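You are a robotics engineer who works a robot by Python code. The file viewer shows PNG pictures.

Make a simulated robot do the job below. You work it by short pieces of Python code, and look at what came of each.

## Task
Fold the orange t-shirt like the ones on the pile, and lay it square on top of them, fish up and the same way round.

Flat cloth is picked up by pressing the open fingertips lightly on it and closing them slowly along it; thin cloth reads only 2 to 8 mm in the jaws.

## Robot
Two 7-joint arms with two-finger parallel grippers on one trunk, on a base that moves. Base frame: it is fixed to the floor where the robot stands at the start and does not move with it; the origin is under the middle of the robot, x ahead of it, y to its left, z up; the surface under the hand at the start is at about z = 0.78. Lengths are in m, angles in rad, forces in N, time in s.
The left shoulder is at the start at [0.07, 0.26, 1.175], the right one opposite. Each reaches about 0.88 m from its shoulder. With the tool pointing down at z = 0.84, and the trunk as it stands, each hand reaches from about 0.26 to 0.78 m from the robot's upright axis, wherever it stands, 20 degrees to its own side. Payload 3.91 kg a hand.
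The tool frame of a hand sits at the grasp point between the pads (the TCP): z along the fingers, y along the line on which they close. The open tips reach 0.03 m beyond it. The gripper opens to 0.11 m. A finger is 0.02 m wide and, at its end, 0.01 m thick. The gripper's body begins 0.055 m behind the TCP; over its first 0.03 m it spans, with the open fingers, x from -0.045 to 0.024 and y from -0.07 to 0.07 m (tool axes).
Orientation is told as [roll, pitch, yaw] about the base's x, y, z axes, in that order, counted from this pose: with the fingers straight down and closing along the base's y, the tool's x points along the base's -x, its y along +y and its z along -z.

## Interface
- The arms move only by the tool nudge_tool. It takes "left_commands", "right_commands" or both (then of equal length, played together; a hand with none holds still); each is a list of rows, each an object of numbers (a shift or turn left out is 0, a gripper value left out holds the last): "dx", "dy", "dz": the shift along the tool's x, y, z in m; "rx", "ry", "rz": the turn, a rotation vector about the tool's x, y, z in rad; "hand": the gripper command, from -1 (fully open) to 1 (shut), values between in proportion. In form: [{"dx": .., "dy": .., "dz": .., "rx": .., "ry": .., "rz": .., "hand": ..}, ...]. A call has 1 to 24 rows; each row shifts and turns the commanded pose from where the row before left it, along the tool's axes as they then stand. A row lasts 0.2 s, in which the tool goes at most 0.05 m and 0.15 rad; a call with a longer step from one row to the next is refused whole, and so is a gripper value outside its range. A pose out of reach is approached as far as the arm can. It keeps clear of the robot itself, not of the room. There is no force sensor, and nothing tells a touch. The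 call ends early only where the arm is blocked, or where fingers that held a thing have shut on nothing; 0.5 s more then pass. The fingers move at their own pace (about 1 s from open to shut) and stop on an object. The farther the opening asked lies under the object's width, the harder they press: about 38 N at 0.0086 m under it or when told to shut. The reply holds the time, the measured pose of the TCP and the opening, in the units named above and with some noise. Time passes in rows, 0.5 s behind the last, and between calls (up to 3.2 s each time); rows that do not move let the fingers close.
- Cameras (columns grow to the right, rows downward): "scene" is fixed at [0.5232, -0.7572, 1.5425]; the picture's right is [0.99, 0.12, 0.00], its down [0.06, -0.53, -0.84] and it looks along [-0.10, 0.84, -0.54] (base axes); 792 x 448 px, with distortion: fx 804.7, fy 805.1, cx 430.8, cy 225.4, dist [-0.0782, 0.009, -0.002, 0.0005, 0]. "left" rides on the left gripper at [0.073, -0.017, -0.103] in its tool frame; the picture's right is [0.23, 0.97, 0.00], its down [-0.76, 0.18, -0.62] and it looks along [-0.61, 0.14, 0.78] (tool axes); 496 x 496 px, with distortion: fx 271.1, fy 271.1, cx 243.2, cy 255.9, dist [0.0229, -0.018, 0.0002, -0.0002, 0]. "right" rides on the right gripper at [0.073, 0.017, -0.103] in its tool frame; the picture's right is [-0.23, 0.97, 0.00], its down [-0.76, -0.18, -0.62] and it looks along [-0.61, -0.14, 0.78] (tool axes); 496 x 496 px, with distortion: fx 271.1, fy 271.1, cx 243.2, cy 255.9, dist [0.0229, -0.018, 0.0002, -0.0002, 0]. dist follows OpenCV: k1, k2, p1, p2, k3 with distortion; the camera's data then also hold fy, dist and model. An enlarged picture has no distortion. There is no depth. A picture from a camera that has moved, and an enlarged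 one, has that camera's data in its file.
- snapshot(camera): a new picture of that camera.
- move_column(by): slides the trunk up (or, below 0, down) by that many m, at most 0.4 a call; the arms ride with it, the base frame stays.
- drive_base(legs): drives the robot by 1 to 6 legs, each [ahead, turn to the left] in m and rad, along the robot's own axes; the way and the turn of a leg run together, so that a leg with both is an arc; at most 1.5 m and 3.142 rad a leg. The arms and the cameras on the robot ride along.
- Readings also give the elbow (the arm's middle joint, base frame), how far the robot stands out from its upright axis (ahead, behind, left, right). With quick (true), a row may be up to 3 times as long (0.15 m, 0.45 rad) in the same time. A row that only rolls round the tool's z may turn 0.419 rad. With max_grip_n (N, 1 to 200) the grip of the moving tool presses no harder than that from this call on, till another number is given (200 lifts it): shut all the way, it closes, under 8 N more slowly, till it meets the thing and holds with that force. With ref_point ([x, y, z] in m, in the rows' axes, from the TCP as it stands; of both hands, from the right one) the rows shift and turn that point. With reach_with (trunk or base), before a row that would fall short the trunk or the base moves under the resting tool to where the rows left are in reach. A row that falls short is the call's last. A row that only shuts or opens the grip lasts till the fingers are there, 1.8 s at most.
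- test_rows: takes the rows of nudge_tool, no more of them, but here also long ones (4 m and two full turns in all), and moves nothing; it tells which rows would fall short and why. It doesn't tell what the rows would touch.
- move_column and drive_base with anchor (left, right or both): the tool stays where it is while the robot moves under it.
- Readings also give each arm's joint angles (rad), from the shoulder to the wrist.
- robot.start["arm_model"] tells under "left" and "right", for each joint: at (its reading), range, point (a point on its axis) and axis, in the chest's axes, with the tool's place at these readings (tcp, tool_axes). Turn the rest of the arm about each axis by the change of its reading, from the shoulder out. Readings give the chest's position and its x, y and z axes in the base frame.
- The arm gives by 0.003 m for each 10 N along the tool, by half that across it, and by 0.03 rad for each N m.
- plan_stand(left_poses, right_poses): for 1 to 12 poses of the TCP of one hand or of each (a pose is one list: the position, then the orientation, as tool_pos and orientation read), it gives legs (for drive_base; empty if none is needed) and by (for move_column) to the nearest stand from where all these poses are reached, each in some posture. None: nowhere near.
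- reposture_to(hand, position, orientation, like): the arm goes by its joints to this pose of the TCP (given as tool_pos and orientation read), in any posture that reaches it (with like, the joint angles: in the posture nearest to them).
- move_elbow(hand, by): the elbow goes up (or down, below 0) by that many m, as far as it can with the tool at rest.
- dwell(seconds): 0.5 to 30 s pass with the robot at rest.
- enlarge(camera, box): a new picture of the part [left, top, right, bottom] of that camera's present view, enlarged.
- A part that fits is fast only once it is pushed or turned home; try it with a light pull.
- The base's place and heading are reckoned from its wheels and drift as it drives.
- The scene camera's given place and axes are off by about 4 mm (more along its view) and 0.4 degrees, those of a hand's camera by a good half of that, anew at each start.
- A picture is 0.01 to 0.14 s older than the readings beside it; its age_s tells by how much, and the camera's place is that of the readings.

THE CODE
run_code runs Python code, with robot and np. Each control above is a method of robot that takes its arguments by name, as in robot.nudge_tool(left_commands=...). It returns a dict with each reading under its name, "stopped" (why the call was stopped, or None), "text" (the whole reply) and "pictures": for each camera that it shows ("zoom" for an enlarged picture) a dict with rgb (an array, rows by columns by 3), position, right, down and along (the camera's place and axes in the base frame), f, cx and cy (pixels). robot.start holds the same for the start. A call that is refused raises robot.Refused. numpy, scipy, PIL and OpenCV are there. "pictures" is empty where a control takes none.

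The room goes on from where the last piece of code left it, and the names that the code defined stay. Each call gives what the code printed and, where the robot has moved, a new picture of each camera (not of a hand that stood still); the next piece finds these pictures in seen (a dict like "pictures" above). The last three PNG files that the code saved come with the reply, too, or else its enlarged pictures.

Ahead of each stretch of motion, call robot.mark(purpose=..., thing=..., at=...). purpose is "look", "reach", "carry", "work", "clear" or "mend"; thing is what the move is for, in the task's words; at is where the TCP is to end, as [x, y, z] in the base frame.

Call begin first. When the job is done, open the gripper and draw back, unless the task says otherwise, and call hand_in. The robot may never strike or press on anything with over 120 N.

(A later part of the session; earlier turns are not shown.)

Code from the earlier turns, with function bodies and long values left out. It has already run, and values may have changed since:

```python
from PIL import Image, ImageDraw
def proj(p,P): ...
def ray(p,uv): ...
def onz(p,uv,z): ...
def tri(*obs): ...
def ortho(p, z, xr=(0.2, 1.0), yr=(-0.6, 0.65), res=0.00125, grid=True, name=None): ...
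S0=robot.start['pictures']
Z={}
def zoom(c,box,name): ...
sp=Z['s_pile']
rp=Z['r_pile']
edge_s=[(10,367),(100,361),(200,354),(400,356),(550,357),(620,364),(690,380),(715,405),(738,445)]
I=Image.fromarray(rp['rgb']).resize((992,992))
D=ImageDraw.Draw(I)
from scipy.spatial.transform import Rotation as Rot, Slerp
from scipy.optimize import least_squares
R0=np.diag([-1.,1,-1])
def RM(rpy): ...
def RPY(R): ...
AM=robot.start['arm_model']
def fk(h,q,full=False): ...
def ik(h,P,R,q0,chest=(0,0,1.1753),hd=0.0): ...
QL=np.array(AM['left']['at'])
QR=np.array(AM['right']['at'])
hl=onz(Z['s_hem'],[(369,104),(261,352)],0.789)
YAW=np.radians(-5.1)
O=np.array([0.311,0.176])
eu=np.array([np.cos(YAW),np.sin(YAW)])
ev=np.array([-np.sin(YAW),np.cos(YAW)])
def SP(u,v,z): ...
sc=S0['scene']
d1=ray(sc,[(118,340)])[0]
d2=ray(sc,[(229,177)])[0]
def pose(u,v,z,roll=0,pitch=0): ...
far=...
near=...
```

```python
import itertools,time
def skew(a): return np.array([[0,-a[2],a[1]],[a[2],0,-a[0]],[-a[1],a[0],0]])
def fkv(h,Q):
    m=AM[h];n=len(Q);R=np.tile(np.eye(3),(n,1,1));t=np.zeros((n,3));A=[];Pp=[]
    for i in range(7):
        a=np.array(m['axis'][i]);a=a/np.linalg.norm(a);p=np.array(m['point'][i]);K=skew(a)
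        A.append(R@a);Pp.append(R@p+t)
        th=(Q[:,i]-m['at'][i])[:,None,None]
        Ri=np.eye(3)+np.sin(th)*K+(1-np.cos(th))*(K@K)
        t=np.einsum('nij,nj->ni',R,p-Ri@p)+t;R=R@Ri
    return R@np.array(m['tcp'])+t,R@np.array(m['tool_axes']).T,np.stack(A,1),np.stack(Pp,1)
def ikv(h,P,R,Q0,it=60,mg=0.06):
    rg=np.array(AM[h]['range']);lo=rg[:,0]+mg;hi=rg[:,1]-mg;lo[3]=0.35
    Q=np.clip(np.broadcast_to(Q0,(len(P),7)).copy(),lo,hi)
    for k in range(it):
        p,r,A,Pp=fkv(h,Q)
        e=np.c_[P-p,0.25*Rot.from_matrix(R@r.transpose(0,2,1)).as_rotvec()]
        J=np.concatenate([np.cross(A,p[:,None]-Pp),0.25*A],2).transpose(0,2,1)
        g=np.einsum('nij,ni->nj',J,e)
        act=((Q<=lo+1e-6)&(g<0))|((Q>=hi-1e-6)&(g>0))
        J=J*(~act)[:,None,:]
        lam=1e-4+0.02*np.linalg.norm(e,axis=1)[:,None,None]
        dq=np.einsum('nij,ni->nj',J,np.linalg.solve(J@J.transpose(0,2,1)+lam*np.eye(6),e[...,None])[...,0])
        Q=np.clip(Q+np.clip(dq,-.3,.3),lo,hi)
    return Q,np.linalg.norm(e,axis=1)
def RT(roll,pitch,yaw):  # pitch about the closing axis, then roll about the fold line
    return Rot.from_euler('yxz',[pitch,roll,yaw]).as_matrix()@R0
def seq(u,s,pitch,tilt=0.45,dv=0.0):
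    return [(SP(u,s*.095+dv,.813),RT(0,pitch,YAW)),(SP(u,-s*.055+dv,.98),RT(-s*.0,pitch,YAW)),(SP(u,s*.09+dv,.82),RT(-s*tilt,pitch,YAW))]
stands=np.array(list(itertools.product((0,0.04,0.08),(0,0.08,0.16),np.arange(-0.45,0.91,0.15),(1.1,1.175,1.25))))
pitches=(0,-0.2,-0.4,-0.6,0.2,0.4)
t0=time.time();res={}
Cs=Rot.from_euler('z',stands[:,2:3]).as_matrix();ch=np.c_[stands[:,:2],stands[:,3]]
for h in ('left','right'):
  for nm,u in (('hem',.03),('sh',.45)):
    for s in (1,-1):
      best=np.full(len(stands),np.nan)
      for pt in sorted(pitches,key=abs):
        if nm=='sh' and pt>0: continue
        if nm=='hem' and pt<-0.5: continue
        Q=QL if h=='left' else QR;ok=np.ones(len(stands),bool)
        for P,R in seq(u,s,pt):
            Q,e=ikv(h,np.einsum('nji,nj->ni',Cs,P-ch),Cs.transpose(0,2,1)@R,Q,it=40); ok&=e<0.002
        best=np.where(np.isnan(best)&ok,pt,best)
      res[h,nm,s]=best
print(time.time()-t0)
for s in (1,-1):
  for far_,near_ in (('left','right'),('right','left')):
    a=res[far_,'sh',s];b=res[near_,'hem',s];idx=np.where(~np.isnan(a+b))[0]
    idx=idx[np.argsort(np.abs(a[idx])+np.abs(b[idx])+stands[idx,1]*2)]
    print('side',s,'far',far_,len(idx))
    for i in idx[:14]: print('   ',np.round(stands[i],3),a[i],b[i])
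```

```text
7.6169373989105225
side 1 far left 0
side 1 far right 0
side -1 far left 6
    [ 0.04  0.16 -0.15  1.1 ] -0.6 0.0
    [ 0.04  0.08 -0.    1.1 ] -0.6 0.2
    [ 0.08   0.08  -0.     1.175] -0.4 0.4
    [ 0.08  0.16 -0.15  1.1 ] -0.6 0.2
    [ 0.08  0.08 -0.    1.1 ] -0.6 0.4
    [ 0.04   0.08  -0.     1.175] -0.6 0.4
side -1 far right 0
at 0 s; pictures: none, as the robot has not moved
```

```python
xs=np.arange(0.85,0.14,-0.04);ys=np.arange(0.6,-0.36,-0.04)
G=np.array(list(itertools.product(xs,ys)))
seedsL=[QL,np.array([1.5,0.5,-1.5,1.5,-1.0,0,2.0]),np.array([1.0,0.8,-1.0,1.5,-0.5,-1.0,1.0]),np.array([0.6,0.2,0,1.4,0,-1.3,0]),np.array([2.3,0.2,-1.5,2.2,-1.2,0.6,2.4])]
def reachmap(z,R,cz=1.1753,h='left'):
    P=np.c_[G,np.full(len(G),z-cz)];ok=np.zeros(len(G),int)
    for i,sd in enumerate(seedsL):
        Q,e=ikv(h,P,np.tile(R,(len(G),1,1)),sd,it=50,mg=0.04)
        ok=np.where((ok==0)&(e<0.002),i+1,ok)
    return ok.reshape(len(xs),len(ys))
def show(ms,names):
    print('      '+'  |  '.join(n.ljust(len(ys)) for n in names))
    for i,x in enumerate(xs):
        print('%.2f  '%x+'  |  '.join(''.join((str(v) if v else ('+' if abs(y)<.01 else '.')) for v,y in zip(m[i],ys)) for m in ms))
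show([reachmap(.815,RT(0,0,0)),reachmap(.98,RT(0,0,0)),reachmap(.82,RT(-.45,0,0)),reachmap(.82,RT(.45,0,0))],['z.815','z.98','wrist left','wrist right'])
show([reachmap(.815,RT(0,-.4,0)),reachmap(.98,RT(0,-.4,0)),reachmap(.82,RT(-.45,-.4,0)),reachmap(.82,RT(.45,-.4,0))],['p z.815','z.98','wrist left','wrist right'])
print(RT(0,-.4,0)[:,2],RT(-.45,0,0)[:,2])
```

```text
z.815                     |  z.98                      |  wrist left                |  wrist right             
0.85  ...............+........  |  ...............+........  |  ...............+........  |  ...............+........
0.81  ...............+........  |  ...............+........  |  ...............+........  |  ...............+........
0.77  ...............+........  |  ...............+........  |  ...............+........  |  ...............+........
0.73  ......333333...+........  |  ....3333333333.+........  |  .........4113..+........  |  .....3333......+........
0.69  ...331111111333+........  |  .3333.1111111333........  |  .....411111111111.......  |  .333333333333..+........
0.65  .3111111111111134.......  |  43.1111111111111........  |  ...411111111111111......  |  311111111113333+........
0.61  11111111111111113.......  |  .1111111111111111.......  |  .411111111111111111.....  |  1111111111111333........
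0.57  11111111111111111.......  |  111111111111111111......  |  41111111111111111111....  |  11111111111111.+........
0.53  111111111111111111......  |  1111111111111..+.1......  |  111111111111111111111...  |  111111111111111+........
0.49  1111111111111..+.1......  |  1111111111.....+........  |  111111111111111111111...  |  11111111.......+........
0.45  1111111111.....+........  |  111111111......+........  |  1111111111111111111111..  |  111111.........+........
0.41  111111111......+........  |  31111111.......+........  |  11111111111111.+..3111..  |  11111..........+........
0.37  11111111.......+........  |  3331111........+........  |  1111111111111..+..33.1..  |  1111...........+........
0.33  1111111........+........  |  333313.........+........  |  111111111111...+..33....  |  1111...........+........
0.29  1111111........+........  |  2233...........+........  |  1111111111.....+..333...  |  111............+........
0.25  11111..........+........  |  222............+........  |  11111111.......+..333...  |  3..............+........
0.21  1111...........+........  |  222............+........  |  1111111........+.3333...  |  13.............+........
0.17  1111...........+........  |  22.............+........  |  111111.........+333333..  |  11.............+........
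      p z.815                   |  z.98                      |  wrist left                |  wrist right             
0.85  ...............+........  |  ...............+........  |  ...............+........  |  ...............+........
0.81  ...............+........  |  ....3331113333.+........  |  ...............+........  |  ...............+........
0.77  ...311111111133+........  |  ..31111111111133........  |  ......1111111111........  |  ..3311111333...+........
0.73  .1111111111111113.......  |  31111111111111113.......  |  ...111111111111111......  |  111111111111333+........
0.69  111111111111111111......  |  11111111111111111.......  |  ..11111111111111111.....  |  1111111111111111........
0.65  111111111111111111......  |  111111111111111111......  |  11111111111111111111....  |  11111111111111111.......
0.61  1111111111111111111.....  |  111111111111111111......  |  111111111111111111111...  |  11111111111111133.......
0.57  1111111111111111111.....  |  11111111111....+........  |  1111111111111111111111..  |  11111111133....333......
0.53  1111111111113333331.....  |  111111111......+........  |  1111111111111111111111..  |  111111133......+........
0.49  11111111113333333333....  |  11111111.......+........  |  1111111111111111111111..  |  11111133.......+........
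0.45  11111111133333333333....  |  1111111........+........  |  1111111111111133331111..  |  1111133........+........
0.41  111111114333...+..33....  |  111111.........+........  |  1111111111111433333311..  |  1111433........+........
0.37  111111114333...+...2....  |  1112...........+........  |  1111111111111433333113..  |  11114333.......+........
0.33  111111.........+........  |  111............+........  |  11111111.....333333111..  |  11144..........+........
0.29  11111..........+........  |  112............+........  |  1111111........1111111..  |  111............+........
0.25  1111...........+........  |  11.............+........  |  111111.........1111111..  |  113............+........
0.21  1111...........+........  |  11.............+........  |  111111.........+111111..  |  11.............+........
0.17  111............+........  |  11.............+........  |  111111.........+111111..  |  11.............+........
[ 0.38941834  0.         -0.92106099] [ 0.         -0.43496553 -0.9004471 ]
at 0 s; pictures: none, as the robot has not moved
```

```python
import copy
AM0=copy.deepcopy(robot.start['arm_model']);AM=copy.deepcopy(AM0)
for h in AM: AM[h]['range'][6]=[-9,9]
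show([reachmap(.815,RT(0,0,0)),reachmap(.98,RT(0,0,0)),reachmap(.82,RT(-.45,0,0)),reachmap(.82,RT(.45,0,0))],['z.815','z.98','wrist left','wrist right'])
show([reachmap(.815,RT(0,-.4,0)),reachmap(.98,RT(0,-.4,0)),reachmap(.82,RT(-.45,-.4,0)),reachmap(.82,RT(.45,-.4,0))],['p z.815','z.98','wrist left','wrist right'])
def search(tilt=0.45):
  res={}
  for h in ('left','right'):
   for nm,u in (('hem',.03),('sh',.45)):
    for s in (1,-1):
      best=np.full(len(stands),np.nan)
      for pt in sorted(pitches,key=abs):
        if nm=='sh' and pt>0: continue
        if nm=='hem' and pt<-0.5: continue
        Q=QL if h=='left' else QR;ok=np.ones(len(stands),bool)
        for P,R in seq(u,s,pt,tilt):
            Q,e=ikv(h,np.einsum('nji,nj->ni',Cs,P-ch),Cs.transpose(0,2,1)@R,Q,it=60,mg=0.04); ok&=e<0.002
        best=np.where(np.isnan(best)&ok,pt,best)
      res[h,nm,s]=best
  for s in (1,-1):
   for far_,near_ in (('left','right'),('right','left')):
    a=res[far_,'sh',s];b=res[near_,'hem',s];idx=np.where(~np.isnan(a+b))[0]
    idx=idx[np.argsort(np.abs(a[idx])+np.abs(b[idx])+stands[idx,1]*2)]
    print('side',s,'far',far_,len(idx))
    for i in idx[:14]: print('   ',np.round(stands[i],3),a[i],b[i])
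  return res
res=search(0.4)
```

```text
z.815                     |  z.98                      |  wrist left                |  wrist right             
0.85  ...............+........  |  ...............+........  |  ...............+........  |  ...............+........
0.81  ...............+........  |  ...............+........  |  ...............+........  |  ...............+........
0.77  ...............+........  |  ...............+........  |  ...............+........  |  ...............+........
0.73  ......333333...+........  |  ....3333333333.+........  |  .........4113..+........  |  .....3333......+........
0.69  ...331111111333+........  |  .3333.1111111333........  |  .....411111111111.......  |  .333333333333..+........
0.65  .3111111111111134.......  |  43.1111111111111........  |  ...4111111111111111.....  |  311111111113333+........
0.61  11111111111111113.......  |  .1111111111111111.......  |  .4111111111111111111....  |  1111111111111333........
0.57  11111111111111111.......  |  111111111111111111......  |  41111111111111111111....  |  11111111111111.+........
0.53  111111111111111111......  |  111111111111111111......  |  111111111111111111111...  |  111111111111111+........
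0.49  111111111111111111......  |  1111111111111111111.....  |  111111111111111111111...  |  111111111111111+........
0.45  1111111111111111111.....  |  1111111111111111111.....  |  1111111111111111111111..  |  111111111111111+........
0.41  1111111111111111111.....  |  3111111111111111111.....  |  1111111111111111111111..  |  111111111111111+........
0.37  1111111111111111111.....  |  3331111111111111111.....  |  1111111111111111111111..  |  111111111111111+........
0.33  111111111111111111......  |  333313......1111111.....  |  1111111111111111111111..  |  111111111111111+........
0.29  1111111....1111111......  |  2233..........1111......  |  1111111111..111111111...  |  11111....11111.+........
0.25  11111........1111.......  |  222............111......  |  11111111......1111111...  |  3.........1111.+........
0.21  1111..........11........  |  222............11.......  |  1111111........111113...  |  13.............+........
0.17  1111...........+........  |  22.............+........  |  111111.........+113333..  |  11.............+........
      p z.815                   |  z.98                      |  wrist left                |  wrist right             
0.85  ...............+........  |  ...............+........  |  ...............+........  |  ...............+........
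0.81  ...............+........  |  ....3331113333.+........  |  ...............+........  |  ...............+........
0.77  ...311111111133+........  |  ..31111111111133........  |  ......1111111111........  |  ..3311111333...+........
0.73  .1111111111111113.......  |  31111111111111113.......  |  ...111111111111111......  |  111111111111333+........
0.69  111111111111111111......  |  11111111111111111.......  |  ..11111111111111111.....  |  1111111111111111........
0.65  111111111111111111......  |  111111111111111111......  |  11111111111111111111....  |  11111111111111111.......
0.61  1111111111111111111.....  |  111111111111111111......  |  111111111111111111111...  |  11111111111111133.......
0.57  1111111111111111111.....  |  1111111111111111111.....  |  1111111111111111111111..  |  111111111111111333......
0.53  1111111111111111111.....  |  1111111111111111111.....  |  1111111111111111111111..  |  111111111111111+........
0.49  11111111111111111113....  |  1111111111111111111.....  |  1111111111111111111111..  |  111111111111111+........
0.45  11111111111111111133....  |  1111111111111111111.....  |  1111111111111111111111..  |  11111111111111.+........
0.41  11111111111111111133....  |  111111......111111......  |  1111111111111111111111..  |  11111111111111.+........
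0.37  11111111431111111..3....  |  1112..........1111......  |  1111111111111111111113..  |  11111333.111...+........
0.33  111111......111+........  |  111............11.......  |  11111111.....111111133..  |  11114..........+........
0.29  11111..........+........  |  112............+........  |  1111111........3333331..  |  111............+........
0.25  1111...........+........  |  11.............+........  |  111111.........3333331..  |  113............+........
0.21  1111...........+........  |  11.............+........  |  111111.........+233331..  |  11.............+........
0.17  111............+........  |  11.............+........  |  111111.........+222211..  |  11.............+........
side 1 far left 0
side 1 far right 26
    [0.08 0.   0.9  1.1 ] -0.2 0.0
    [0.08 0.08 0.6  1.1 ] -0.2 0.0
    [0.08  0.    0.75  1.175] -0.4 0.0
    [0.08 0.   0.75 1.1 ] -0.4 0.0
    [0.08 0.08 0.45 1.1 ] -0.4 0.0
    [0.04 0.   0.75 1.1 ] -0.6 0.0
    [0.08 0.   0.6  1.1 ] -0.6 0.0
    [0.   0.   0.75 1.1 ] -0.6 0.0
    [0.04  0.    0.75  1.175] -0.6 0.0
    [0.04 0.   0.9  1.1 ] -0.4 -0.2
    [0.08 0.16 0.3  1.1 ] -0.4 0.0
    [0.08  0.16  0.15  1.175] -0.4 0.0
    [0.08 0.08 0.3  1.1 ] -0.6 0.0
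    [0.04 0.08 0.45 1.1 ] -0.6 0.0
side -1 far left 14
    [ 0.04  0.16 -0.15  1.1 ] -0.4 0.0
    [ 0.04  0.08 -0.    1.1 ] -0.4 0.2
    [ 0.08  0.08 -0.    1.1 ] -0.4 0.2
    [0.08 0.   0.15 1.1 ] -0.4 0.4
    [ 0.04   0.16  -0.15   1.175] -0.6 0.0
    [ 0.    0.16 -0.15  1.1 ] -0.6 0.0
    [ 0.08  0.16 -0.15  1.1 ] -0.4 0.2
    [ 0.08   0.16  -0.15   1.175] -0.4 0.2
    [ 0.    0.08 -0.    1.1 ] -0.6 0.2
    [ 0.08   0.08  -0.     1.175] -0.4 0.4
    [0.04 0.   0.15 1.1 ] -0.6 0.4
    [ 0.08  0.16 -0.15  1.25] -0.6 0.2
    [ 0.04   0.08  -0.     1.175] -0.6 0.4
    [ 0.08  0.08 -0.    1.25] -0.6 0.4
side -1 far right 3
    [0.   0.   0.75 1.25] 0.0 -0.4
    [0.08 0.   0.15 1.25] -0.6 0.4
    [ 0.08  0.08 -0.    1.25] -0.6 0.4
at 0 s; pictures: none, as the robot has not moved
```

```python
AM=copy.deepcopy(AM0)
def tipP(tip,R): return np.array(tip)-0.03*R[:,2]
def fold_seq(u,s,pitch,inw,out,tilt,dv=0):
    L=[]
    for v,z,ro in ((s*.095,.83,0),(s*.095,.785,0),(s*(.095-inw/2),.88,0),(s*(.095-inw),.965,0),(s*(.095-inw+out/2),.88,-s*tilt/2),(s*(.095-inw+out),.795,-s*tilt),(s*(.095-inw+out+.04),.85,-s*tilt)):
        R=RT(ro,pitch,YAW);L.append((tipP(SP(u,v+dv,z),R),R))
    return L
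def arc(x,y,h,a,th):
    if abs(th)<1e-6: return x+a*np.cos(h),y+a*np.sin(h),h
    return x+a/th*(np.sin(h+th)-np.sin(h)),y-a/th*(np.cos(h+th)-np.cos(h)),h+th
def feas(h,L,st,Q,mg=0.06):
    Cs=Rot.from_euler('z',st[:,2:3]).as_matrix();ch=np.c_[st[:,:2],st[:,3]];ok=np.ones(len(st),bool);Qs=[]
    for P,R in L:
        Q,e=ikv(h,np.einsum('nji,nj->ni',Cs,P-ch),Cs.transpose(0,2,1)@R,Q,it=60,mg=mg); ok&=e<0.0015;Qs.append(Q)
    return ok,Qs
prm=list(itertools.product((0,.02,.04,.06,.08,.10),(-.2,-.1,0,.1,.2),(1.05,1.1,1.175)))
st=np.array([list(arc(0,0,0,a,t))+[z] for a,t,z in prm])
for inw,out,tl in ((.10,.17,.45),(.06,.17,.45),(.10,.17,.3)):
    F={pt:feas('left',fold_seq(.445,-1,pt,inw,out,tl),st,QL)[0] for pt in (-.2,-.3,-.4,-.5,-.6)}
    N={pt:feas('right',fold_seq(.025,-1,pt,inw,out,tl),st,QR)[0] for pt in (0,.1,.2,.3,.4,.5)}
    print(inw,out,tl)
    for i,p in enumerate(prm):
        f=[k for k in F if F[k][i]];n=[k for k in N if N[k][i]]
        if f and n: print('  ',p,f,n)
```

```text
0.1 0.17 0.45
0.06 0.17 0.45
0.1 0.17 0.3
   (0.1, 0.1, 1.175) [-0.6] [0.5]
at 0 s; pictures: none, as the robot has not moved
```

```python
def diag(h,L,s,Q,mg=0.04):
    C=Rot.from_euler('z',s[2]).as_matrix();ch=np.array([s[0],s[1],s[3]])
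    for P,R in L:
        Q,e=ikv(h,(C.T@(P-ch))[None],(C.T@R)[None],Q,it=100,mg=mg);Q=Q[0]
        print('   ',h,np.round(P,3),'err %.4f'%e[0],np.round(Q,2))
for s in ((0.06,0,0,1.12),(0.08,0,0.1,1.12)):
    print(s)
    diag('left',fold_seq(.445,-1,-.45,.08,.17,.4),s,QL)
    diag('right',fold_seq(.025,-1,.3,.08,.17,.4),s,QR)
```

```text
(0.06, 0, 0, 1.12)
    left [0.733 0.043 0.857] err 0.0000 [ 1.74  0.03 -2.01  1.26 -1.03 -0.13  2.74]
    left [0.733 0.043 0.812] err 0.0000 [ 1.66  0.02 -2.04  1.22 -0.97 -0.17  2.72]
    left [0.736 0.083 0.907] err 0.0000 [ 1.83  0.14 -1.98  1.35 -1.07 -0.08  2.72]
    left [0.74  0.123 0.992] err 0.0000 [ 1.98  0.22 -1.95  1.37 -1.15  0.05  2.66]
    left [0.732 0.033 0.906] err 0.0000 [ 1.84 -0.12 -2.06  1.15 -1.21 -0.03  2.73]
    left [ 0.724 -0.057  0.82 ] err 0.0000 [ 1.14 -0.36 -0.79  0.65 -0.92 -1.57  1.45]
    left [ 0.72  -0.097  0.875] err 0.0167 [ 1.04 -0.36 -0.89  0.96 -0.01 -1.78  0.64]
    right [0.336 0.078 0.859] err 0.0000 [ 1.79 -0.23 -1.81  1.94 -1.03  0.32 -2.42]
    right [0.336 0.078 0.814] err 0.0000 [ 1.7  -0.25 -1.9   1.9  -1.    0.24 -2.47]
    right [0.34  0.118 0.909] err 0.0000 [ 1.89 -0.29 -1.72  1.82 -1.06  0.47 -2.42]
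    right [0.343 0.158 0.994] err 0.0000 [ 2.06 -0.35 -1.6   1.64 -1.12  0.69 -2.47]
    right [0.335 0.068 0.908] err 0.0000 [ 1.8  -0.06 -1.67  2.13 -1.01  0.23 -2.4 ]
    right [ 0.327 -0.022  0.821] err 0.0000 [ 1.53  0.27 -1.83  2.37 -0.91 -0.16 -2.69]
    right [ 0.324 -0.062  0.876] err 0.0067 [ 2.16  0.08 -2.53  2.47 -0.06 -0.06 -2.75]
(0.08, 0, 0.1, 1.12)
    left [0.733 0.043 0.857] err 0.0000 [ 1.73 -0.09 -1.99  1.21 -1.03 -0.11  2.72]
    left [0.733 0.043 0.812] err 0.0000 [ 1.65 -0.1  -2.03  1.17 -0.97 -0.16  2.7 ]
    left [0.736 0.083 0.907] err 0.0000 [ 1.82  0.02 -1.95  1.31 -1.07 -0.06  2.7 ]
    left [0.74  0.123 0.992] err 0.0000 [ 1.97  0.11 -1.91  1.33 -1.15  0.06  2.64]
    left [0.732 0.033 0.906] err 0.0000 [ 1.84 -0.25 -2.04  1.09 -1.2  -0.02  2.7 ]
    left [ 0.724 -0.057  0.82 ] err 0.0159 [ 0.95 -0.36 -0.96  0.98 -0.1  -1.69  0.72]
    left [ 0.72  -0.097  0.875] err 0.0460 [ 0.98 -0.36 -1.01  1.13  0.09 -1.78  0.57]
    right [0.336 0.078 0.859] err 0.0000 [ 1.77 -0.16 -1.79  2.08 -1.02  0.25 -2.26]
    right [0.336 0.078 0.814] err 0.0000 [ 1.68 -0.18 -1.88  2.04 -1.01  0.16 -2.32]
    right [0.34  0.118 0.909] err 0.0000 [ 1.87 -0.22 -1.7   1.96 -1.05  0.4  -2.26]
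    right [0.343 0.158 0.994] err 0.0000 [ 2.04 -0.27 -1.57  1.79 -1.1   0.62 -2.3 ]
    right [0.335 0.068 0.908] err 0.0000 [ 1.8  -0.01 -1.65  2.26 -1.    0.15 -2.23]
    right [ 0.327 -0.022  0.821] err 0.0048 [ 1.95  0.01 -2.53  2.47 -0.09 -0.33 -2.7 ]
    right [ 0.324 -0.062  0.876] err 0.0406 [ 2.11  0.14 -2.53  2.47 -0.11 -0.03 -2.72]
at 0 s; pictures: none, as the robot has not moved
```

```python
def fs(u,s,pitch,h,inw,out,tilt,dv=0,du=0):
    L=[]
    for uu,v,z,ro in ((0,s*.095,.83,0),(0,s*.095,.785,0),(du/2,s*(.095-inw/2),.785+h/2,0),(du,s*(.095-inw),.785+h,0),(du/2,s*(.095-inw+out/2),.785+h/2,-s*tilt/2),(0,s*(.095-inw+out),.795,-s*tilt),(0,s*(.095-inw+out+.025),.83,-s*tilt*.8)):
        R=RT(ro,pitch,YAW);L.append((tipP(SP(u+uu,v+dv,z),R),R))
    return L
prm=list(itertools.product((0,.02,.04,.06,.08,.10),(-.2,-.1,0,.1),(1.1,1.175)))
st=np.array([list(arc(0,0,0,a,t))+[z] for a,t,z in prm])
for tl in (.45,.3):
    F={pt:feas('left',fs(.445,-1,pt,.2,.18,.19,tl,du=-.03),st,QL,.04)[0] for pt in (-.2,-.3,-.4,-.5,-.6)}
    N={pt:feas('right',fs(.025,-1,pt,.12,.09,.10,tl,du=-.015),st,QR,.04)[0] for pt in (0,.1,.2,.3,.4,.5)}
    print(tl)
    for i,p in enumerate(prm):
        f=[k for k in F if F[k][i]];n=[k for k in N if N[k][i]]
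        if f and n: print('  ',p,f,n)
print('second')
Rz180=np.diag([-1.,-1,1])
prm=list(itertools.product((.04,.06,.08,.10,.12),(0,.03),(.3,.45,.6,.75,.9),(1.1,1.175)))
st=np.array(prm)
QRf=QR.copy();QRf[6]+=np.pi
F={pt:feas('right',[(P,R@Rz180) for P,R in fs(.445,1,pt,.18,.17,.17,.45,dv=-.015,du=-.02)],st,QRf,.04)[0] for pt in (0,-.1,-.2,-.3,-.4,-.5)}
N={pt:feas('left',fs(.025,1,pt,.13,.12,.12,.45,dv=-.015,du=-.015),st,QL,.04)[0] for pt in (0,.1,.2,.3)}
for i,p in enumerate(prm):
    f=[k for k in F if F[k][i]];n=[k for k in N if N[k][i]]
    if f and n: print('  ',p,f,n)
```

```text
0.45
   (0, 0.1, 1.1) [-0.6] [0, 0.1, 0.2, 0.3, 0.4, 0.5]
   (0, 0.1, 1.175) [-0.6] [0.1, 0.2, 0.3, 0.4, 0.5]
   (0.02, 0.1, 1.1) [-0.5, -0.6] [0.1, 0.2, 0.3, 0.4, 0.5]
   (0.02, 0.1, 1.175) [-0.5, -0.6] [0.2, 0.3, 0.4, 0.5]
   (0.04, 0, 1.1) [-0.4, -0.5, -0.6] [0.5]
   (0.04, 0.1, 1.1) [-0.5, -0.6] [0.1, 0.2, 0.3, 0.4, 0.5]
   (0.04, 0.1, 1.175) [-0.5, -0.6] [0.2, 0.3, 0.4, 0.5]
   (0.06, 0, 1.1) [-0.4, -0.5, -0.6] [0.5]
   (0.06, 0.1, 1.1) [-0.4, -0.5, -0.6] [0.2, 0.3, 0.4, 0.5]
   (0.06, 0.1, 1.175) [-0.4, -0.5, -0.6] [0.2, 0.3, 0.4, 0.5]
   (0.08, 0.1, 1.1) [-0.6] [0.2, 0.3, 0.4, 0.5]
   (0.08, 0.1, 1.175) [-0.4, -0.5, -0.6] [0.3, 0.4, 0.5]
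   (0.1, 0.1, 1.1) [-0.6] [0.3, 0.4, 0.5]
   (0.1, 0.1, 1.175) [-0.3, -0.4, -0.6] [0.3, 0.4, 0.5]
0.3
   (0, 0.1, 1.1) [-0.5, -0.6] [0, 0.1, 0.2, 0.3, 0.4, 0.5]
   (0, 0.1, 1.175) [-0.5, -0.6] [0.1, 0.2, 0.3, 0.4, 0.5]
   (0.02, 0.1, 1.1) [-0.5, -0.6] [0.1, 0.2, 0.3, 0.4, 0.5]
   (0.02, 0.1, 1.175) [-0.5, -0.6] [0.2, 0.3, 0.4, 0.5]
   (0.04, 0, 1.1) [-0.4, -0.5, -0.6] [0.5]
   (0.04, 0.1, 1.1) [-0.4, -0.5, -0.6] [0.1, 0.2, 0.3, 0.4, 0.5]
   (0.04, 0.1, 1.175) [-0.4, -0.5, -0.6] [0.2, 0.3, 0.4, 0.5]
   (0.06, 0, 1.1) [-0.3, -0.4, -0.5, -0.6] [0.5]
   (0.06, 0.1, 1.1) [-0.5, -0.6] [0.2, 0.3, 0.4, 0.5]
   (0.06, 0.1, 1.175) [-0.4, -0.5, -0.6] [0.2, 0.3, 0.4, 0.5]
   (0.08, 0.1, 1.1) [-0.5, -0.6] [0.2, 0.3, 0.4, 0.5]
   (0.08, 0.1, 1.175) [-0.3, -0.4, -0.5, -0.6] [0.3, 0.4, 0.5]
   (0.1, 0.1, 1.1) [-0.4, -0.5, -0.6] [0.3, 0.4, 0.5]
   (0.1, 0.1, 1.175) [-0.4, -0.5, -0.6] [0.3, 0.4, 0.5]
second
   (0.04, 0, 0.75, 1.1) [-0.5] [0.1, 0.2]
   (0.06, 0, 0.75, 1.1) [-0.5] [0.2, 0.3]
   (0.06, 0, 0.75, 1.175) [-0.5] [0.2]
   (0.08, 0, 0.75, 1.1) [-0.4, -0.5] [0.3]
at 0 s; pictures: none, as the robot has not moved
```

```python
for s in ((0.08,0,0.6,1.12),(0.08,0.02,0.7,1.175)):
    print(s)
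    diag('right',[(P,R@Rz180) for P,R in fs(.445,1,-.4,.18,.17,.17,.45,dv=-.015,du=-.02)],s,QRf)
    diag('left',fs(.025,1,.1,.13,.12,.12,.45,dv=-.015,du=-.015),s,QL)
s=(0.06,0.003,0.08,1.175);print(s)
diag('left',fs(.445,-1,-.4,.2,.18,.19,.4,du=-.03),s,QL)
diag('right',fs(.025,-1,.25,.12,.09,.10,.4,du=-.015),s,QR)
```

```text
(0.08, 0, 0.6, 1.12)
    right [0.75  0.217 0.858] err 0.0000 [ 1.76  0.16 -2.08  1.21 -1.25 -0.05  0.18]
    right [0.75  0.217 0.813] err 0.0000 [ 1.69  0.15 -2.11  1.17 -1.2  -0.09  0.17]
    right [0.732 0.133 0.903] err 0.0000 [ 1.88  0.4  -2.01  1.62 -1.36 -0.11  0.31]
    right [0.715 0.05  0.993] err 0.0000 [ 2.15  0.59 -2.05  1.93 -1.43  0.02  0.37]
    right [0.733 0.14  0.902] err 0.0000 [ 1.9   0.21 -2.16  1.42 -1.43  0.07  0.21]
    right [0.751 0.229 0.82 ] err 0.0186 [ 1.57 -0.27 -2.53  0.49 -1.43  0.36 -0.23]
    right [0.753 0.252 0.856] err 0.0151 [ 1.62 -0.3  -2.53  0.42 -1.43  0.43 -0.25]
    left [0.346 0.253 0.86 ] err 0.0000 [ 1.87  0.06 -1.92  2.15 -1.15  0.17  2.94]
    left [0.346 0.253 0.815] err 0.0000 [ 1.77  0.03 -1.99  2.1  -1.14  0.07  2.9 ]
    left [0.333 0.194 0.88 ] err 0.0223 [ 1.71 -0.02 -1.64  2.11 -1.43  0.22  2.96]
    left [0.32  0.135 0.945] err 0.0484 [ 1.87 -0.16 -1.53  2.01 -1.43  0.45  2.96]
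    left [0.334 0.201 0.879] err 0.0000 [ 1.6   0.13 -1.52  2.18 -1.4   0.19  2.95]
    left [0.347 0.266 0.822] err 0.0000 [ 1.42  0.39 -1.56  2.   -1.29  0.21  2.48]
    left [0.349 0.289 0.858] err 0.0000 [ 1.53  0.4  -1.54  2.04 -1.36  0.26  2.53]
(0.08, 0.02, 0.7, 1.175)
    right [0.75  0.217 0.858] err 0.0000 [ 1.69  0.36 -2.09  1.4  -1.22 -0.2   0.27]
    right [0.75  0.217 0.813] err 0.0000 [ 1.61  0.34 -2.12  1.34 -1.15 -0.24  0.25]
    right [0.732 0.133 0.903] err 0.0000 [ 1.81  0.59 -2.06  1.78 -1.33 -0.25  0.4 ]
    right [0.715 0.05  0.993] err 0.0000 [ 2.1   0.78 -2.12  2.1  -1.43 -0.12  0.46]
    right [0.733 0.14  0.902] err 0.0000 [ 1.83  0.4  -2.19  1.61 -1.4  -0.07  0.34]
    right [0.751 0.229 0.82 ] err 0.0000 [ 1.5  -0.11 -2.47  0.59 -1.41  0.27 -0.14]
    right [0.753 0.252 0.856] err 0.0000 [ 1.6  -0.07 -2.38  0.69 -1.4   0.23 -0.09]
    left [0.346 0.253 0.86 ] err 0.0000 [ 1.74 -0.11 -1.96  1.99 -1.16  0.09  2.85]
    left [0.346 0.253 0.815] err 0.0000 [ 1.65 -0.13 -2.04  1.93 -1.13  0.01  2.8 ]
    left [0.333 0.194 0.88 ] err 0.0051 [ 1.6  -0.19 -1.72  2.   -1.43  0.07  2.96]
    left [0.32  0.135 0.945] err 0.0339 [ 1.74 -0.31 -1.6   1.94 -1.43  0.28  2.96]
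    left [0.334 0.201 0.879] err 0.0000 [ 1.48 -0.02 -1.6   2.02 -1.41  0.07  2.82]
    left [0.347 0.266 0.822] err 0.0000 [ 1.33  0.22 -1.64  1.82 -1.26  0.13  2.35]
    left [0.349 0.289 0.858] err 0.0000 [ 1.43  0.22 -1.61  1.88 -1.34  0.16  2.42]
(0.06, 0.003, 0.08, 1.175)
    left [0.734 0.043 0.858] err 0.0000 [ 1.62 -0.14 -2.05  0.99 -0.97 -0.04  2.6 ]
    left [0.734 0.043 0.813] err 0.0000 [ 1.54 -0.16 -2.09  0.92 -0.91 -0.06  2.57]
    left [0.727 0.134 0.913] err 0.0000 [ 1.74  0.12 -2.    1.28 -1.02 -0.07  2.6 ]
    left [0.72  0.225 1.013] err 0.0000 [ 1.93  0.34 -1.97  1.42 -1.1   0.06  2.51]
    left [0.726 0.123 0.912] err 0.0000 [ 1.76 -0.03 -2.07  1.19 -1.14 -0.08  2.61]
    left [0.732 0.022 0.82 ] err 0.0000 [ 1.22 -0.36 -1.08  0.42 -1.02 -1.18  1.6 ]
    left [ 0.73  -0.001  0.856] err 0.0000 [ 1.23 -0.36 -0.9   0.5  -1.08 -1.28  1.6 ]
    right [0.335 0.078 0.859] err 0.0000 [ 1.69 -0.2  -1.92  1.99 -1.01  0.14 -2.37]
    right [0.335 0.078 0.814] err 0.0000 [ 1.6  -0.22 -2.    1.93 -0.99  0.07 -2.44]
    right [0.331 0.124 0.874] err 0.0000 [ 1.72 -0.3  -1.87  1.86 -1.03  0.22 -2.38]
    right [0.328 0.169 0.934] err 0.0013 [ 1.69 -0.36 -1.61  1.72 -1.3   0.29 -2.43]
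    right [0.33  0.113 0.873] err 0.0000 [ 1.51 -0.13 -1.7   2.02 -1.17 -0.05 -2.44]
    right [0.333 0.057 0.822] err 0.0000 [ 1.33  0.14 -1.78  2.19 -1.02 -0.34 -2.69]
    right [0.331 0.035 0.858] err 0.0000 [ 1.45  0.13 -1.75  2.29 -1.09 -0.23 -2.52]
at 0 s; pictures: none, as the robot has not moved
```

```python
CMD={};LAST={}
def upd(r,reset=False):
    global LAST
    LAST=r
    for h in ('left','right'):
        if reset or h not in CMD: CMD[h]=(np.array(r[h+'_tool_pos'],float),RM(r[h+'_orientation']))
def g2h(g): return float(np.clip(1-2*g/0.11,-1,1))
def mkrows(start,poses):
    p,R=start;rows=[]
    for w in poses:
        P,Rn=w[0],w[1]
        d=R.T@(np.array(P)-p);rv=Rot.from_matrix(R.T@Rn).as_rotvec()
        row=dict(dx=float(d[0]),dy=float(d[1]),dz=float(d[2]),rx=float(rv[0]),ry=float(rv[1]),rz=float(rv[2]))
        if len(w)>2 and w[2] is not None: row['hand']=g2h(w[2])
        rows.append(row);p,R=np.array(P),Rn
    return rows
from scipy.interpolate import PchipInterpolator
def path(start,wps,n,ease=True,ts=None,g0=None):
    """smooth path through waypoints (P,R[,gap]); n rows"""
    Ps=np.array([start[0]]+[w[0] for w in wps]);Rs=Rot.from_matrix([start[1]]+[w[1] for w in wps])
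    if ts is None:
        L=np.linalg.norm(np.diff(Ps,axis=0),axis=1)+0.2*(Rs[:-1].inv()*Rs[1:]).magnitude()+1e-6
        ts=np.r_[0,np.cumsum(L)]/L.sum()
    t=np.arange(1,n+1)/n
    if ease: t=0.5*t+0.5*(t*t*(3-2*t))
    t=np.clip(t,0,1);ts=np.array(ts,float);ts[-1]=1
    P=PchipInterpolator(ts,Ps)(t);R=Slerp(ts,Rs)(t).as_matrix()
    gs=[g0]+[w[2] if len(w)>2 else None for w in wps]
    if all(g is not None for g in gs): G=np.interp(t,ts,gs)
    else: G=[None]*n
    return [(P[i],R[i],G[i]) for i in range(n)]
def report(r):
    print('t',r['clock'],'stopped',r['stopped'],'chest',r['chest position'])
    for h in ('left','right'):
        print(' ',h,r[h+'_tool_pos'],'err',np.round(np.array(r[h+'_tool_pos'])-CMD[h][0],4),r[h+'_orientation'],'gap',r[h+'_finger_gap'],'q',r[h+'_joint angles'])
def go(L=None,R=None,test=False,**kw):
    a={}
    if L: a['left_commands']=mkrows(CMD['left'],L)
    if R: a['right_commands']=mkrows(CMD['right'],R)
    if test:
        r=robot.test_rows(**a);print(r['text']);return r
    r=robot.nudge_tool(**a,**kw)
    if L: CMD['left']=(np.array(L[-1][0]),L[-1][1])
    if R: CMD['right']=(np.array(R[-1][0]),R[-1][1])
    upd(r);report(r)
    if r['stopped']: print(r['text']);upd(r,True)
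    return r
robot.mark(purpose='reach',thing='orange t-shirt, right fold line at shoulder and hem',at=[0.734,0.043,0.86])
r=robot.drive_base(legs=[[0.06,0.07]]);upd(r,True);print(r['text'])
PF,PN=-0.4,0.3
RF=RT(0,PF,YAW);RN=RT(0,PN,YAW)
hovL=(tipP(SP(.445,-.095,.825),RF),RF,0.06);hovR=(tipP(SP(.022,-.095,.825),RN),RN,0.06)
Lp=path(CMD['left'],[(hovL[0]+[-0.02,0.05,0.05],RF,0.065),hovL],14,g0=.11)
Rp=path(CMD['right'],[(hovR[0]+[0.0,-0.01,0.06],RN,0.065),hovR],14,g0=.11)
go(Lp,Rp,test=True)
go(fs(.445,-1,PF,.2,.18,.19,.4,du=-.03),fs(.022,-1,PN,.12,.085,.095,.4,du=-.015),test=True)
```

```text
clock: 1.7
left_tool_pos: [0.5536, 0.414, 0.9937]
left_orientation: [0.0, -0.002, 0.072]
left_finger_gap: 0.1102
left_joint angles: [2.115, 0.771, -2.197, 1.758, -1.276, 0.332, 2.485]
left_elbow: [0.351, 0.53, 1.309]
right_tool_pos: [0.3743, -0.0207, 1.1228]
right_orientation: [0.0, -0.004, 0.07]
right_finger_gap: 0.1102
right_joint angles: [2.251, 0.154, -1.466, 2.26, -1.244, 0.635, -2.461]
right_elbow: [0.442, -0.259, 1.416]
trunk travel left (down, up): [-0.685, 0.255]
robot x, y, heading: [0.0571, -0.0002, 0.065]
stands out: [0.57, 0.28, 0.59, 0.36]
chest position: [0.0583, 0.0016, 1.1753]
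chest axes: [[0.9975, 0.0702, 0.0023], [-0.0702, 0.9975, 0.0004], [-0.0023, -0.0006, 1.0]]
every row is in reach
every row is in reach
at 2 s; pictures: scene, right, left
```

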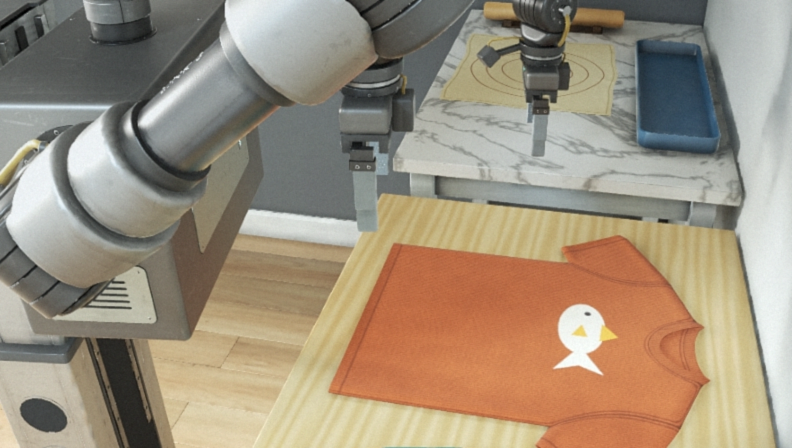

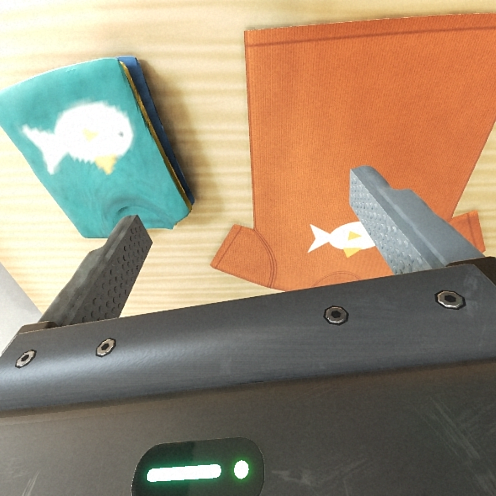

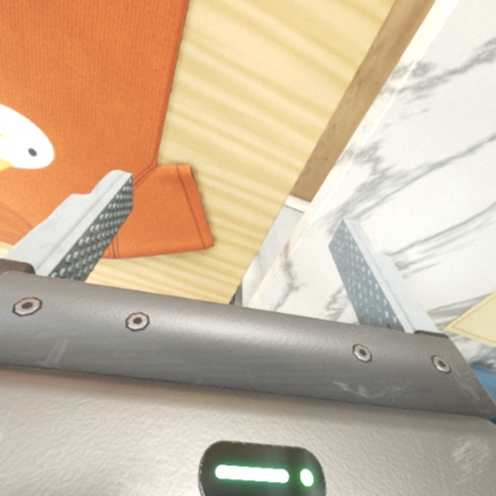

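```python
S1=dict(seen)
zoom('right',[0,40,220,260],'r_pile_b')
ortho(Z['r_pile_b'],0.85,xr=(0.2,0.65),yr=(-0.45,-0.05),res=0.0005,name='o_pile.png')
r=go(Lp,Rp)
```

```text
t 5.2 stopped None chest [0.061, 0.0022, 1.1759]
  left [0.7353, 0.0427, 0.8512] err [ 0.0011 -0.0002 -0.0014] [0.004, -0.398, -0.089] gap 0.059 q [1.592, -0.117, -2.002, 0.986, -0.998, -0.086, 2.574]
  right [0.3349, 0.0787, 0.8527] err [ 0.0016  0.0001 -0.001 ] [-0.005, 0.305, -0.093] gap 0.0616 q [1.641, -0.185, -1.906, 1.95, -1.028, 0.173, -2.429]
at 5 s; pictures: scene, right, left, r_pile_b.png, o_pile.png
```

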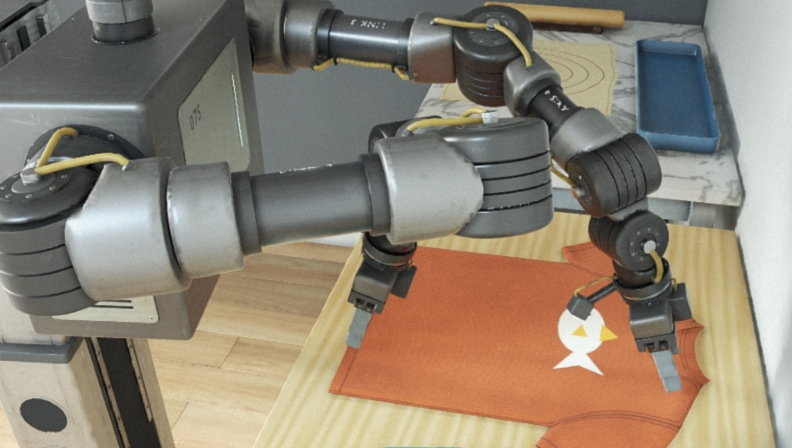

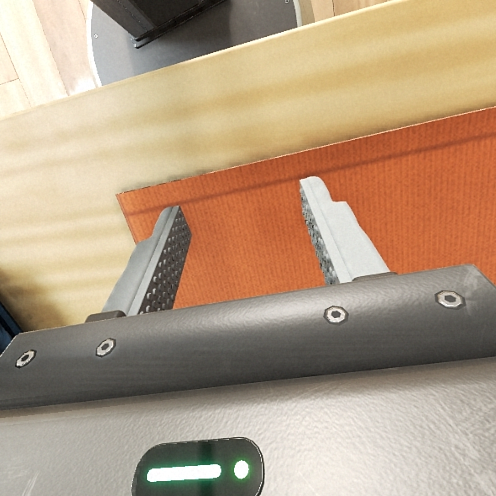

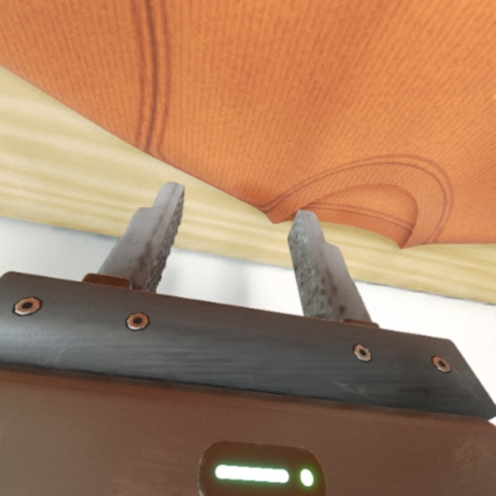

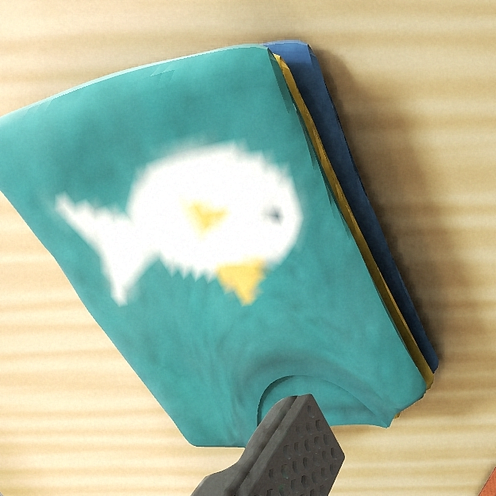

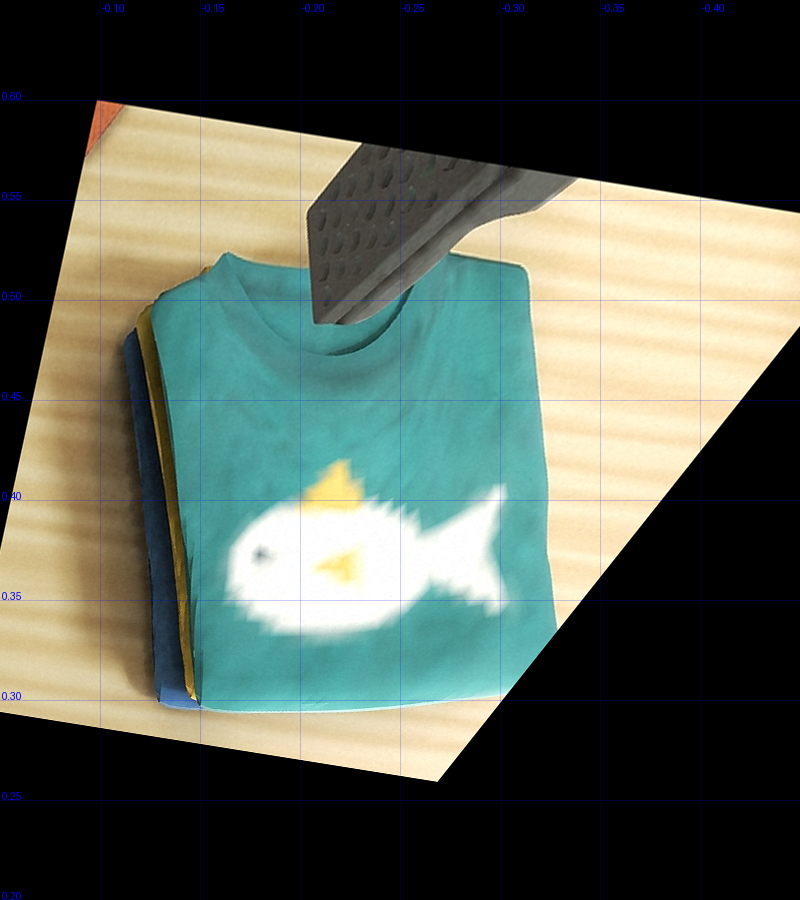

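```python
S2=dict(seen)
zoom('right',[90,130,250,290],'r_hem')
A=ortho(S2['right'],0.789,xr=(0.22,0.42),yr=(-0.05,0.2),res=0.0004)
B=ortho(Z['r_shirt'],0.789,xr=(0.22,0.42),yr=(-0.05,0.2),res=0.0004)
Image.fromarray(np.hstack([A,B])).save('cmp1.png')
A=ortho(S2['left'],0.789,xr=(0.66,0.86),yr=(-0.05,0.2),res=0.0004)
B=ortho(Z['s_top'],0.789,xr=(0.66,0.86),yr=(-0.05,0.2),res=0.0004)
Image.fromarray(np.hstack([A,B])).save('cmp2.png')
```

```text
at 5 s; pictures: r_hem.png, cmp1.png, cmp2.png
```

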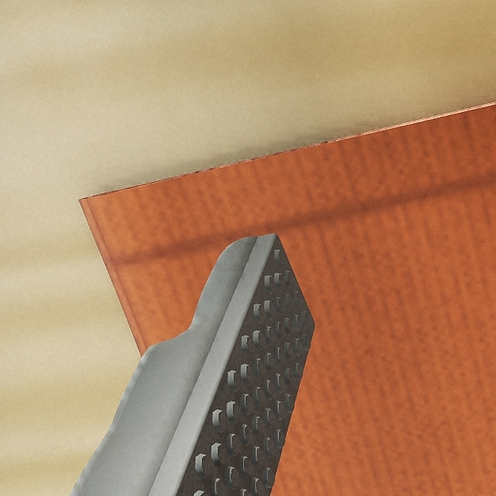

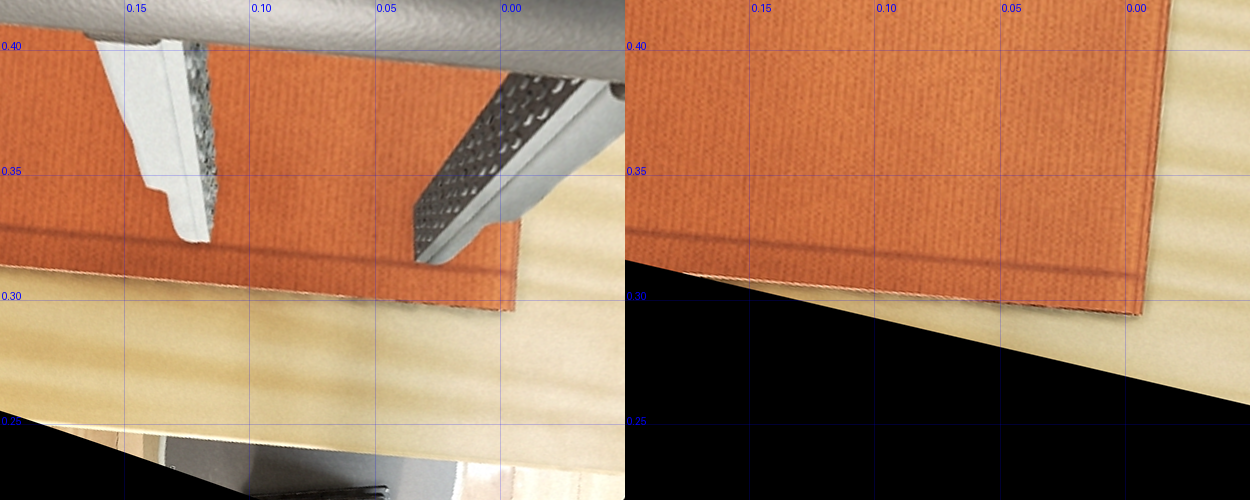

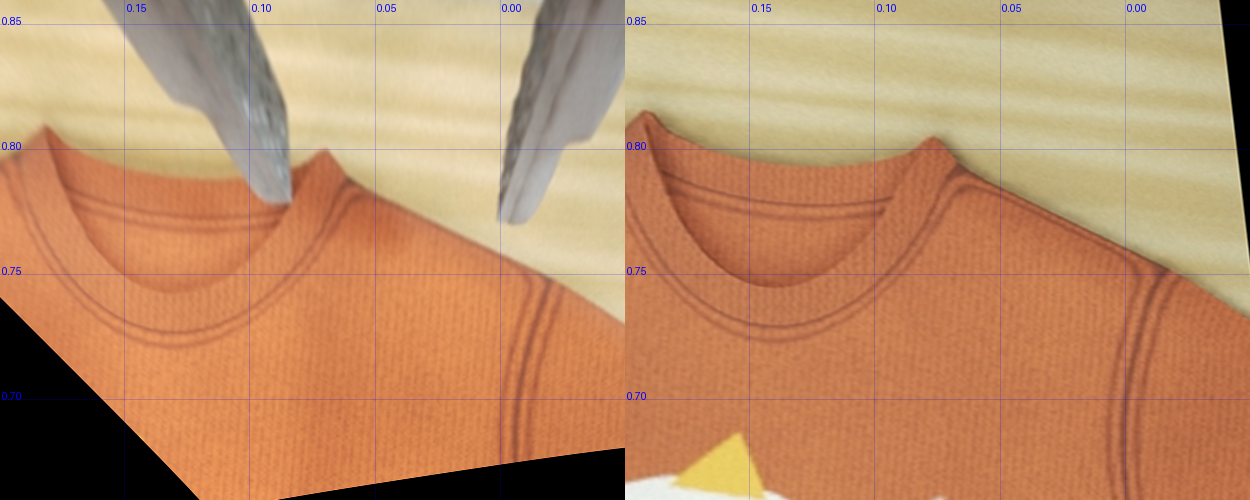

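```python
from scipy.ndimage import gaussian_filter1d,map_coordinates
def sample(p,z,us,vs):
    U,V=np.meshgrid(us,vs,indexing='ij')
    P=np.stack([O[0]+U*eu[0]+V*ev[0],O[1]+U*eu[1]+V*ev[1],np.full_like(U,z)],-1)
    uv=proj(p,P);g=p['rgb'].astype(float).mean(2)
    return map_coordinates(g,[uv[...,1],uv[...,0]],order=1,cval=np.nan)
def ribf(p,z,u0,u1,v0,v1):
    vs=np.arange(v0,v1,0.0002);A=sample(p,z,np.arange(u0,u1,0.001),vs)
    A=A[~np.isnan(A).any(1)];A=A-gaussian_filter1d(A,20,axis=1);A=A*np.hanning(len(vs))
    F=(np.abs(np.fft.rfft(A,32768,axis=1))**2).mean(0);f=np.fft.rfftfreq(32768,0.0002)
    m=(f>150)&(f<600);return f[m][F[m].argmax()],len(A)
r=robot.enlarge(camera='right',box=[170,90,496,300]);Z['r_n']=r['pictures']['zoom']
r=robot.enlarge(camera='left',box=[160,0,460,170]);Z['l_n']=r['pictures']['zoom']
for z in (0.785,0.789,0.793):
    print(z,'r far',ribf(Z['r_shirt'],z,.02,.10,-.17,-.02),'r near',ribf(Z['r_n'],z,.002,.012,-.14,.02),'l far',ribf(Z['l_shirt'],z,.2,.26,.05,.17),'l near',ribf(Z['l_n'],z,.36,.40,-.11,-.0))
# table by grain: right camera far (start) vs near
for z in np.arange(0.778,0.795,0.002):
    us=np.arange(-.055,-.008,.001);vs=np.arange(-.27,-.02,.002)
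    us2=np.arange(-.055,.05,.001);vs2=np.arange(-.27,-.2,.002)
    a=sample(S0['right'],z,us2,vs2);b=sample(S2['right'],z,us2,vs2)
    a=np.nanmean(a,1);b=np.nanmean(b,1);a-=gaussian_filter1d(a,8);b-=gaussian_filter1d(b,8)
    print(round(z,3),[round(np.corrcoef(a[5:-5],np.roll(b,k)[5:-5])[0,1],3) for k in (-3,-2,-1,0,1,2,3)])
print(tri((Z['r_hem'],(80,199)),(Z['r_shirt'],(119,47))))
```

```text
0.785 r far (np.float64(295.10498046875), 80) r near (np.float64(289.9169921875), 10) l far (np.float64(295.71533203125), 52) l near (np.float64(293.731689453125), 12)
0.789 r far (np.float64(297.8515625), 80) r near (np.float64(296.32568359375), 10) l far (np.float64(299.6826171875), 52) l near (np.float64(302.42919921875), 10)
0.793 r far (np.float64(300.59814453125), 80) r near (np.float64(303.03955078125), 10) l far (np.float64(303.64990234375), 52) l near (np.float64(312.042236328125), 9)
0.778 [np.float64(0.754), np.float64(0.91), np.float64(0.956), np.float64(0.869), np.float64(0.658), np.float64(0.361), np.float64(0.034)]
0.78 [np.float64(0.791), np.float64(0.94), np.float64(0.969), np.float64(0.861), np.float64(0.632), np.float64(0.325), np.float64(-0.008)]
0.782 [np.float64(0.822), np.float64(0.961), np.float64(0.97), np.float64(0.842), np.float64(0.598), np.float64(0.286), np.float64(-0.048)]
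0.784 [np.float64(0.849), np.float64(0.974), np.float64(0.962), np.float64(0.813), np.float64(0.558), np.float64(0.242), np.float64(-0.087)]
0.786 [np.float64(0.868), np.float64(0.976), np.float64(0.945), np.float64(0.781), np.float64(0.518), np.float64(0.202), np.float64(-0.12)]
0.788 [np.float64(0.878), np.float64(0.97), np.float64(0.922), np.float64(0.747), np.float64(0.483), np.float64(0.174), np.float64(-0.137)]
0.79 [np.float64(0.879), np.float64(0.954), np.float64(0.889), np.float64(0.705), np.float64(0.443), np.float64(0.145), np.float64(-0.149)]
0.792 [np.float64(0.869), np.float64(0.927), np.float64(0.849), np.float64(0.66), np.float64(0.404), np.float64(0.119), np.float64(-0.154)]
0.794 [np.float64(0.851), np.float64(0.893), np.float64(0.804), np.float64(0.615), np.float64(0.366), np.float64(0.098), np.float64(-0.152)]
(array([ 0.29523641, -0.00521024,  0.78845728]), [2.8637667780392264, 1.1458497364544529])
at 5 s; pictures: 029_zoom.png, 030_zoom.png
```

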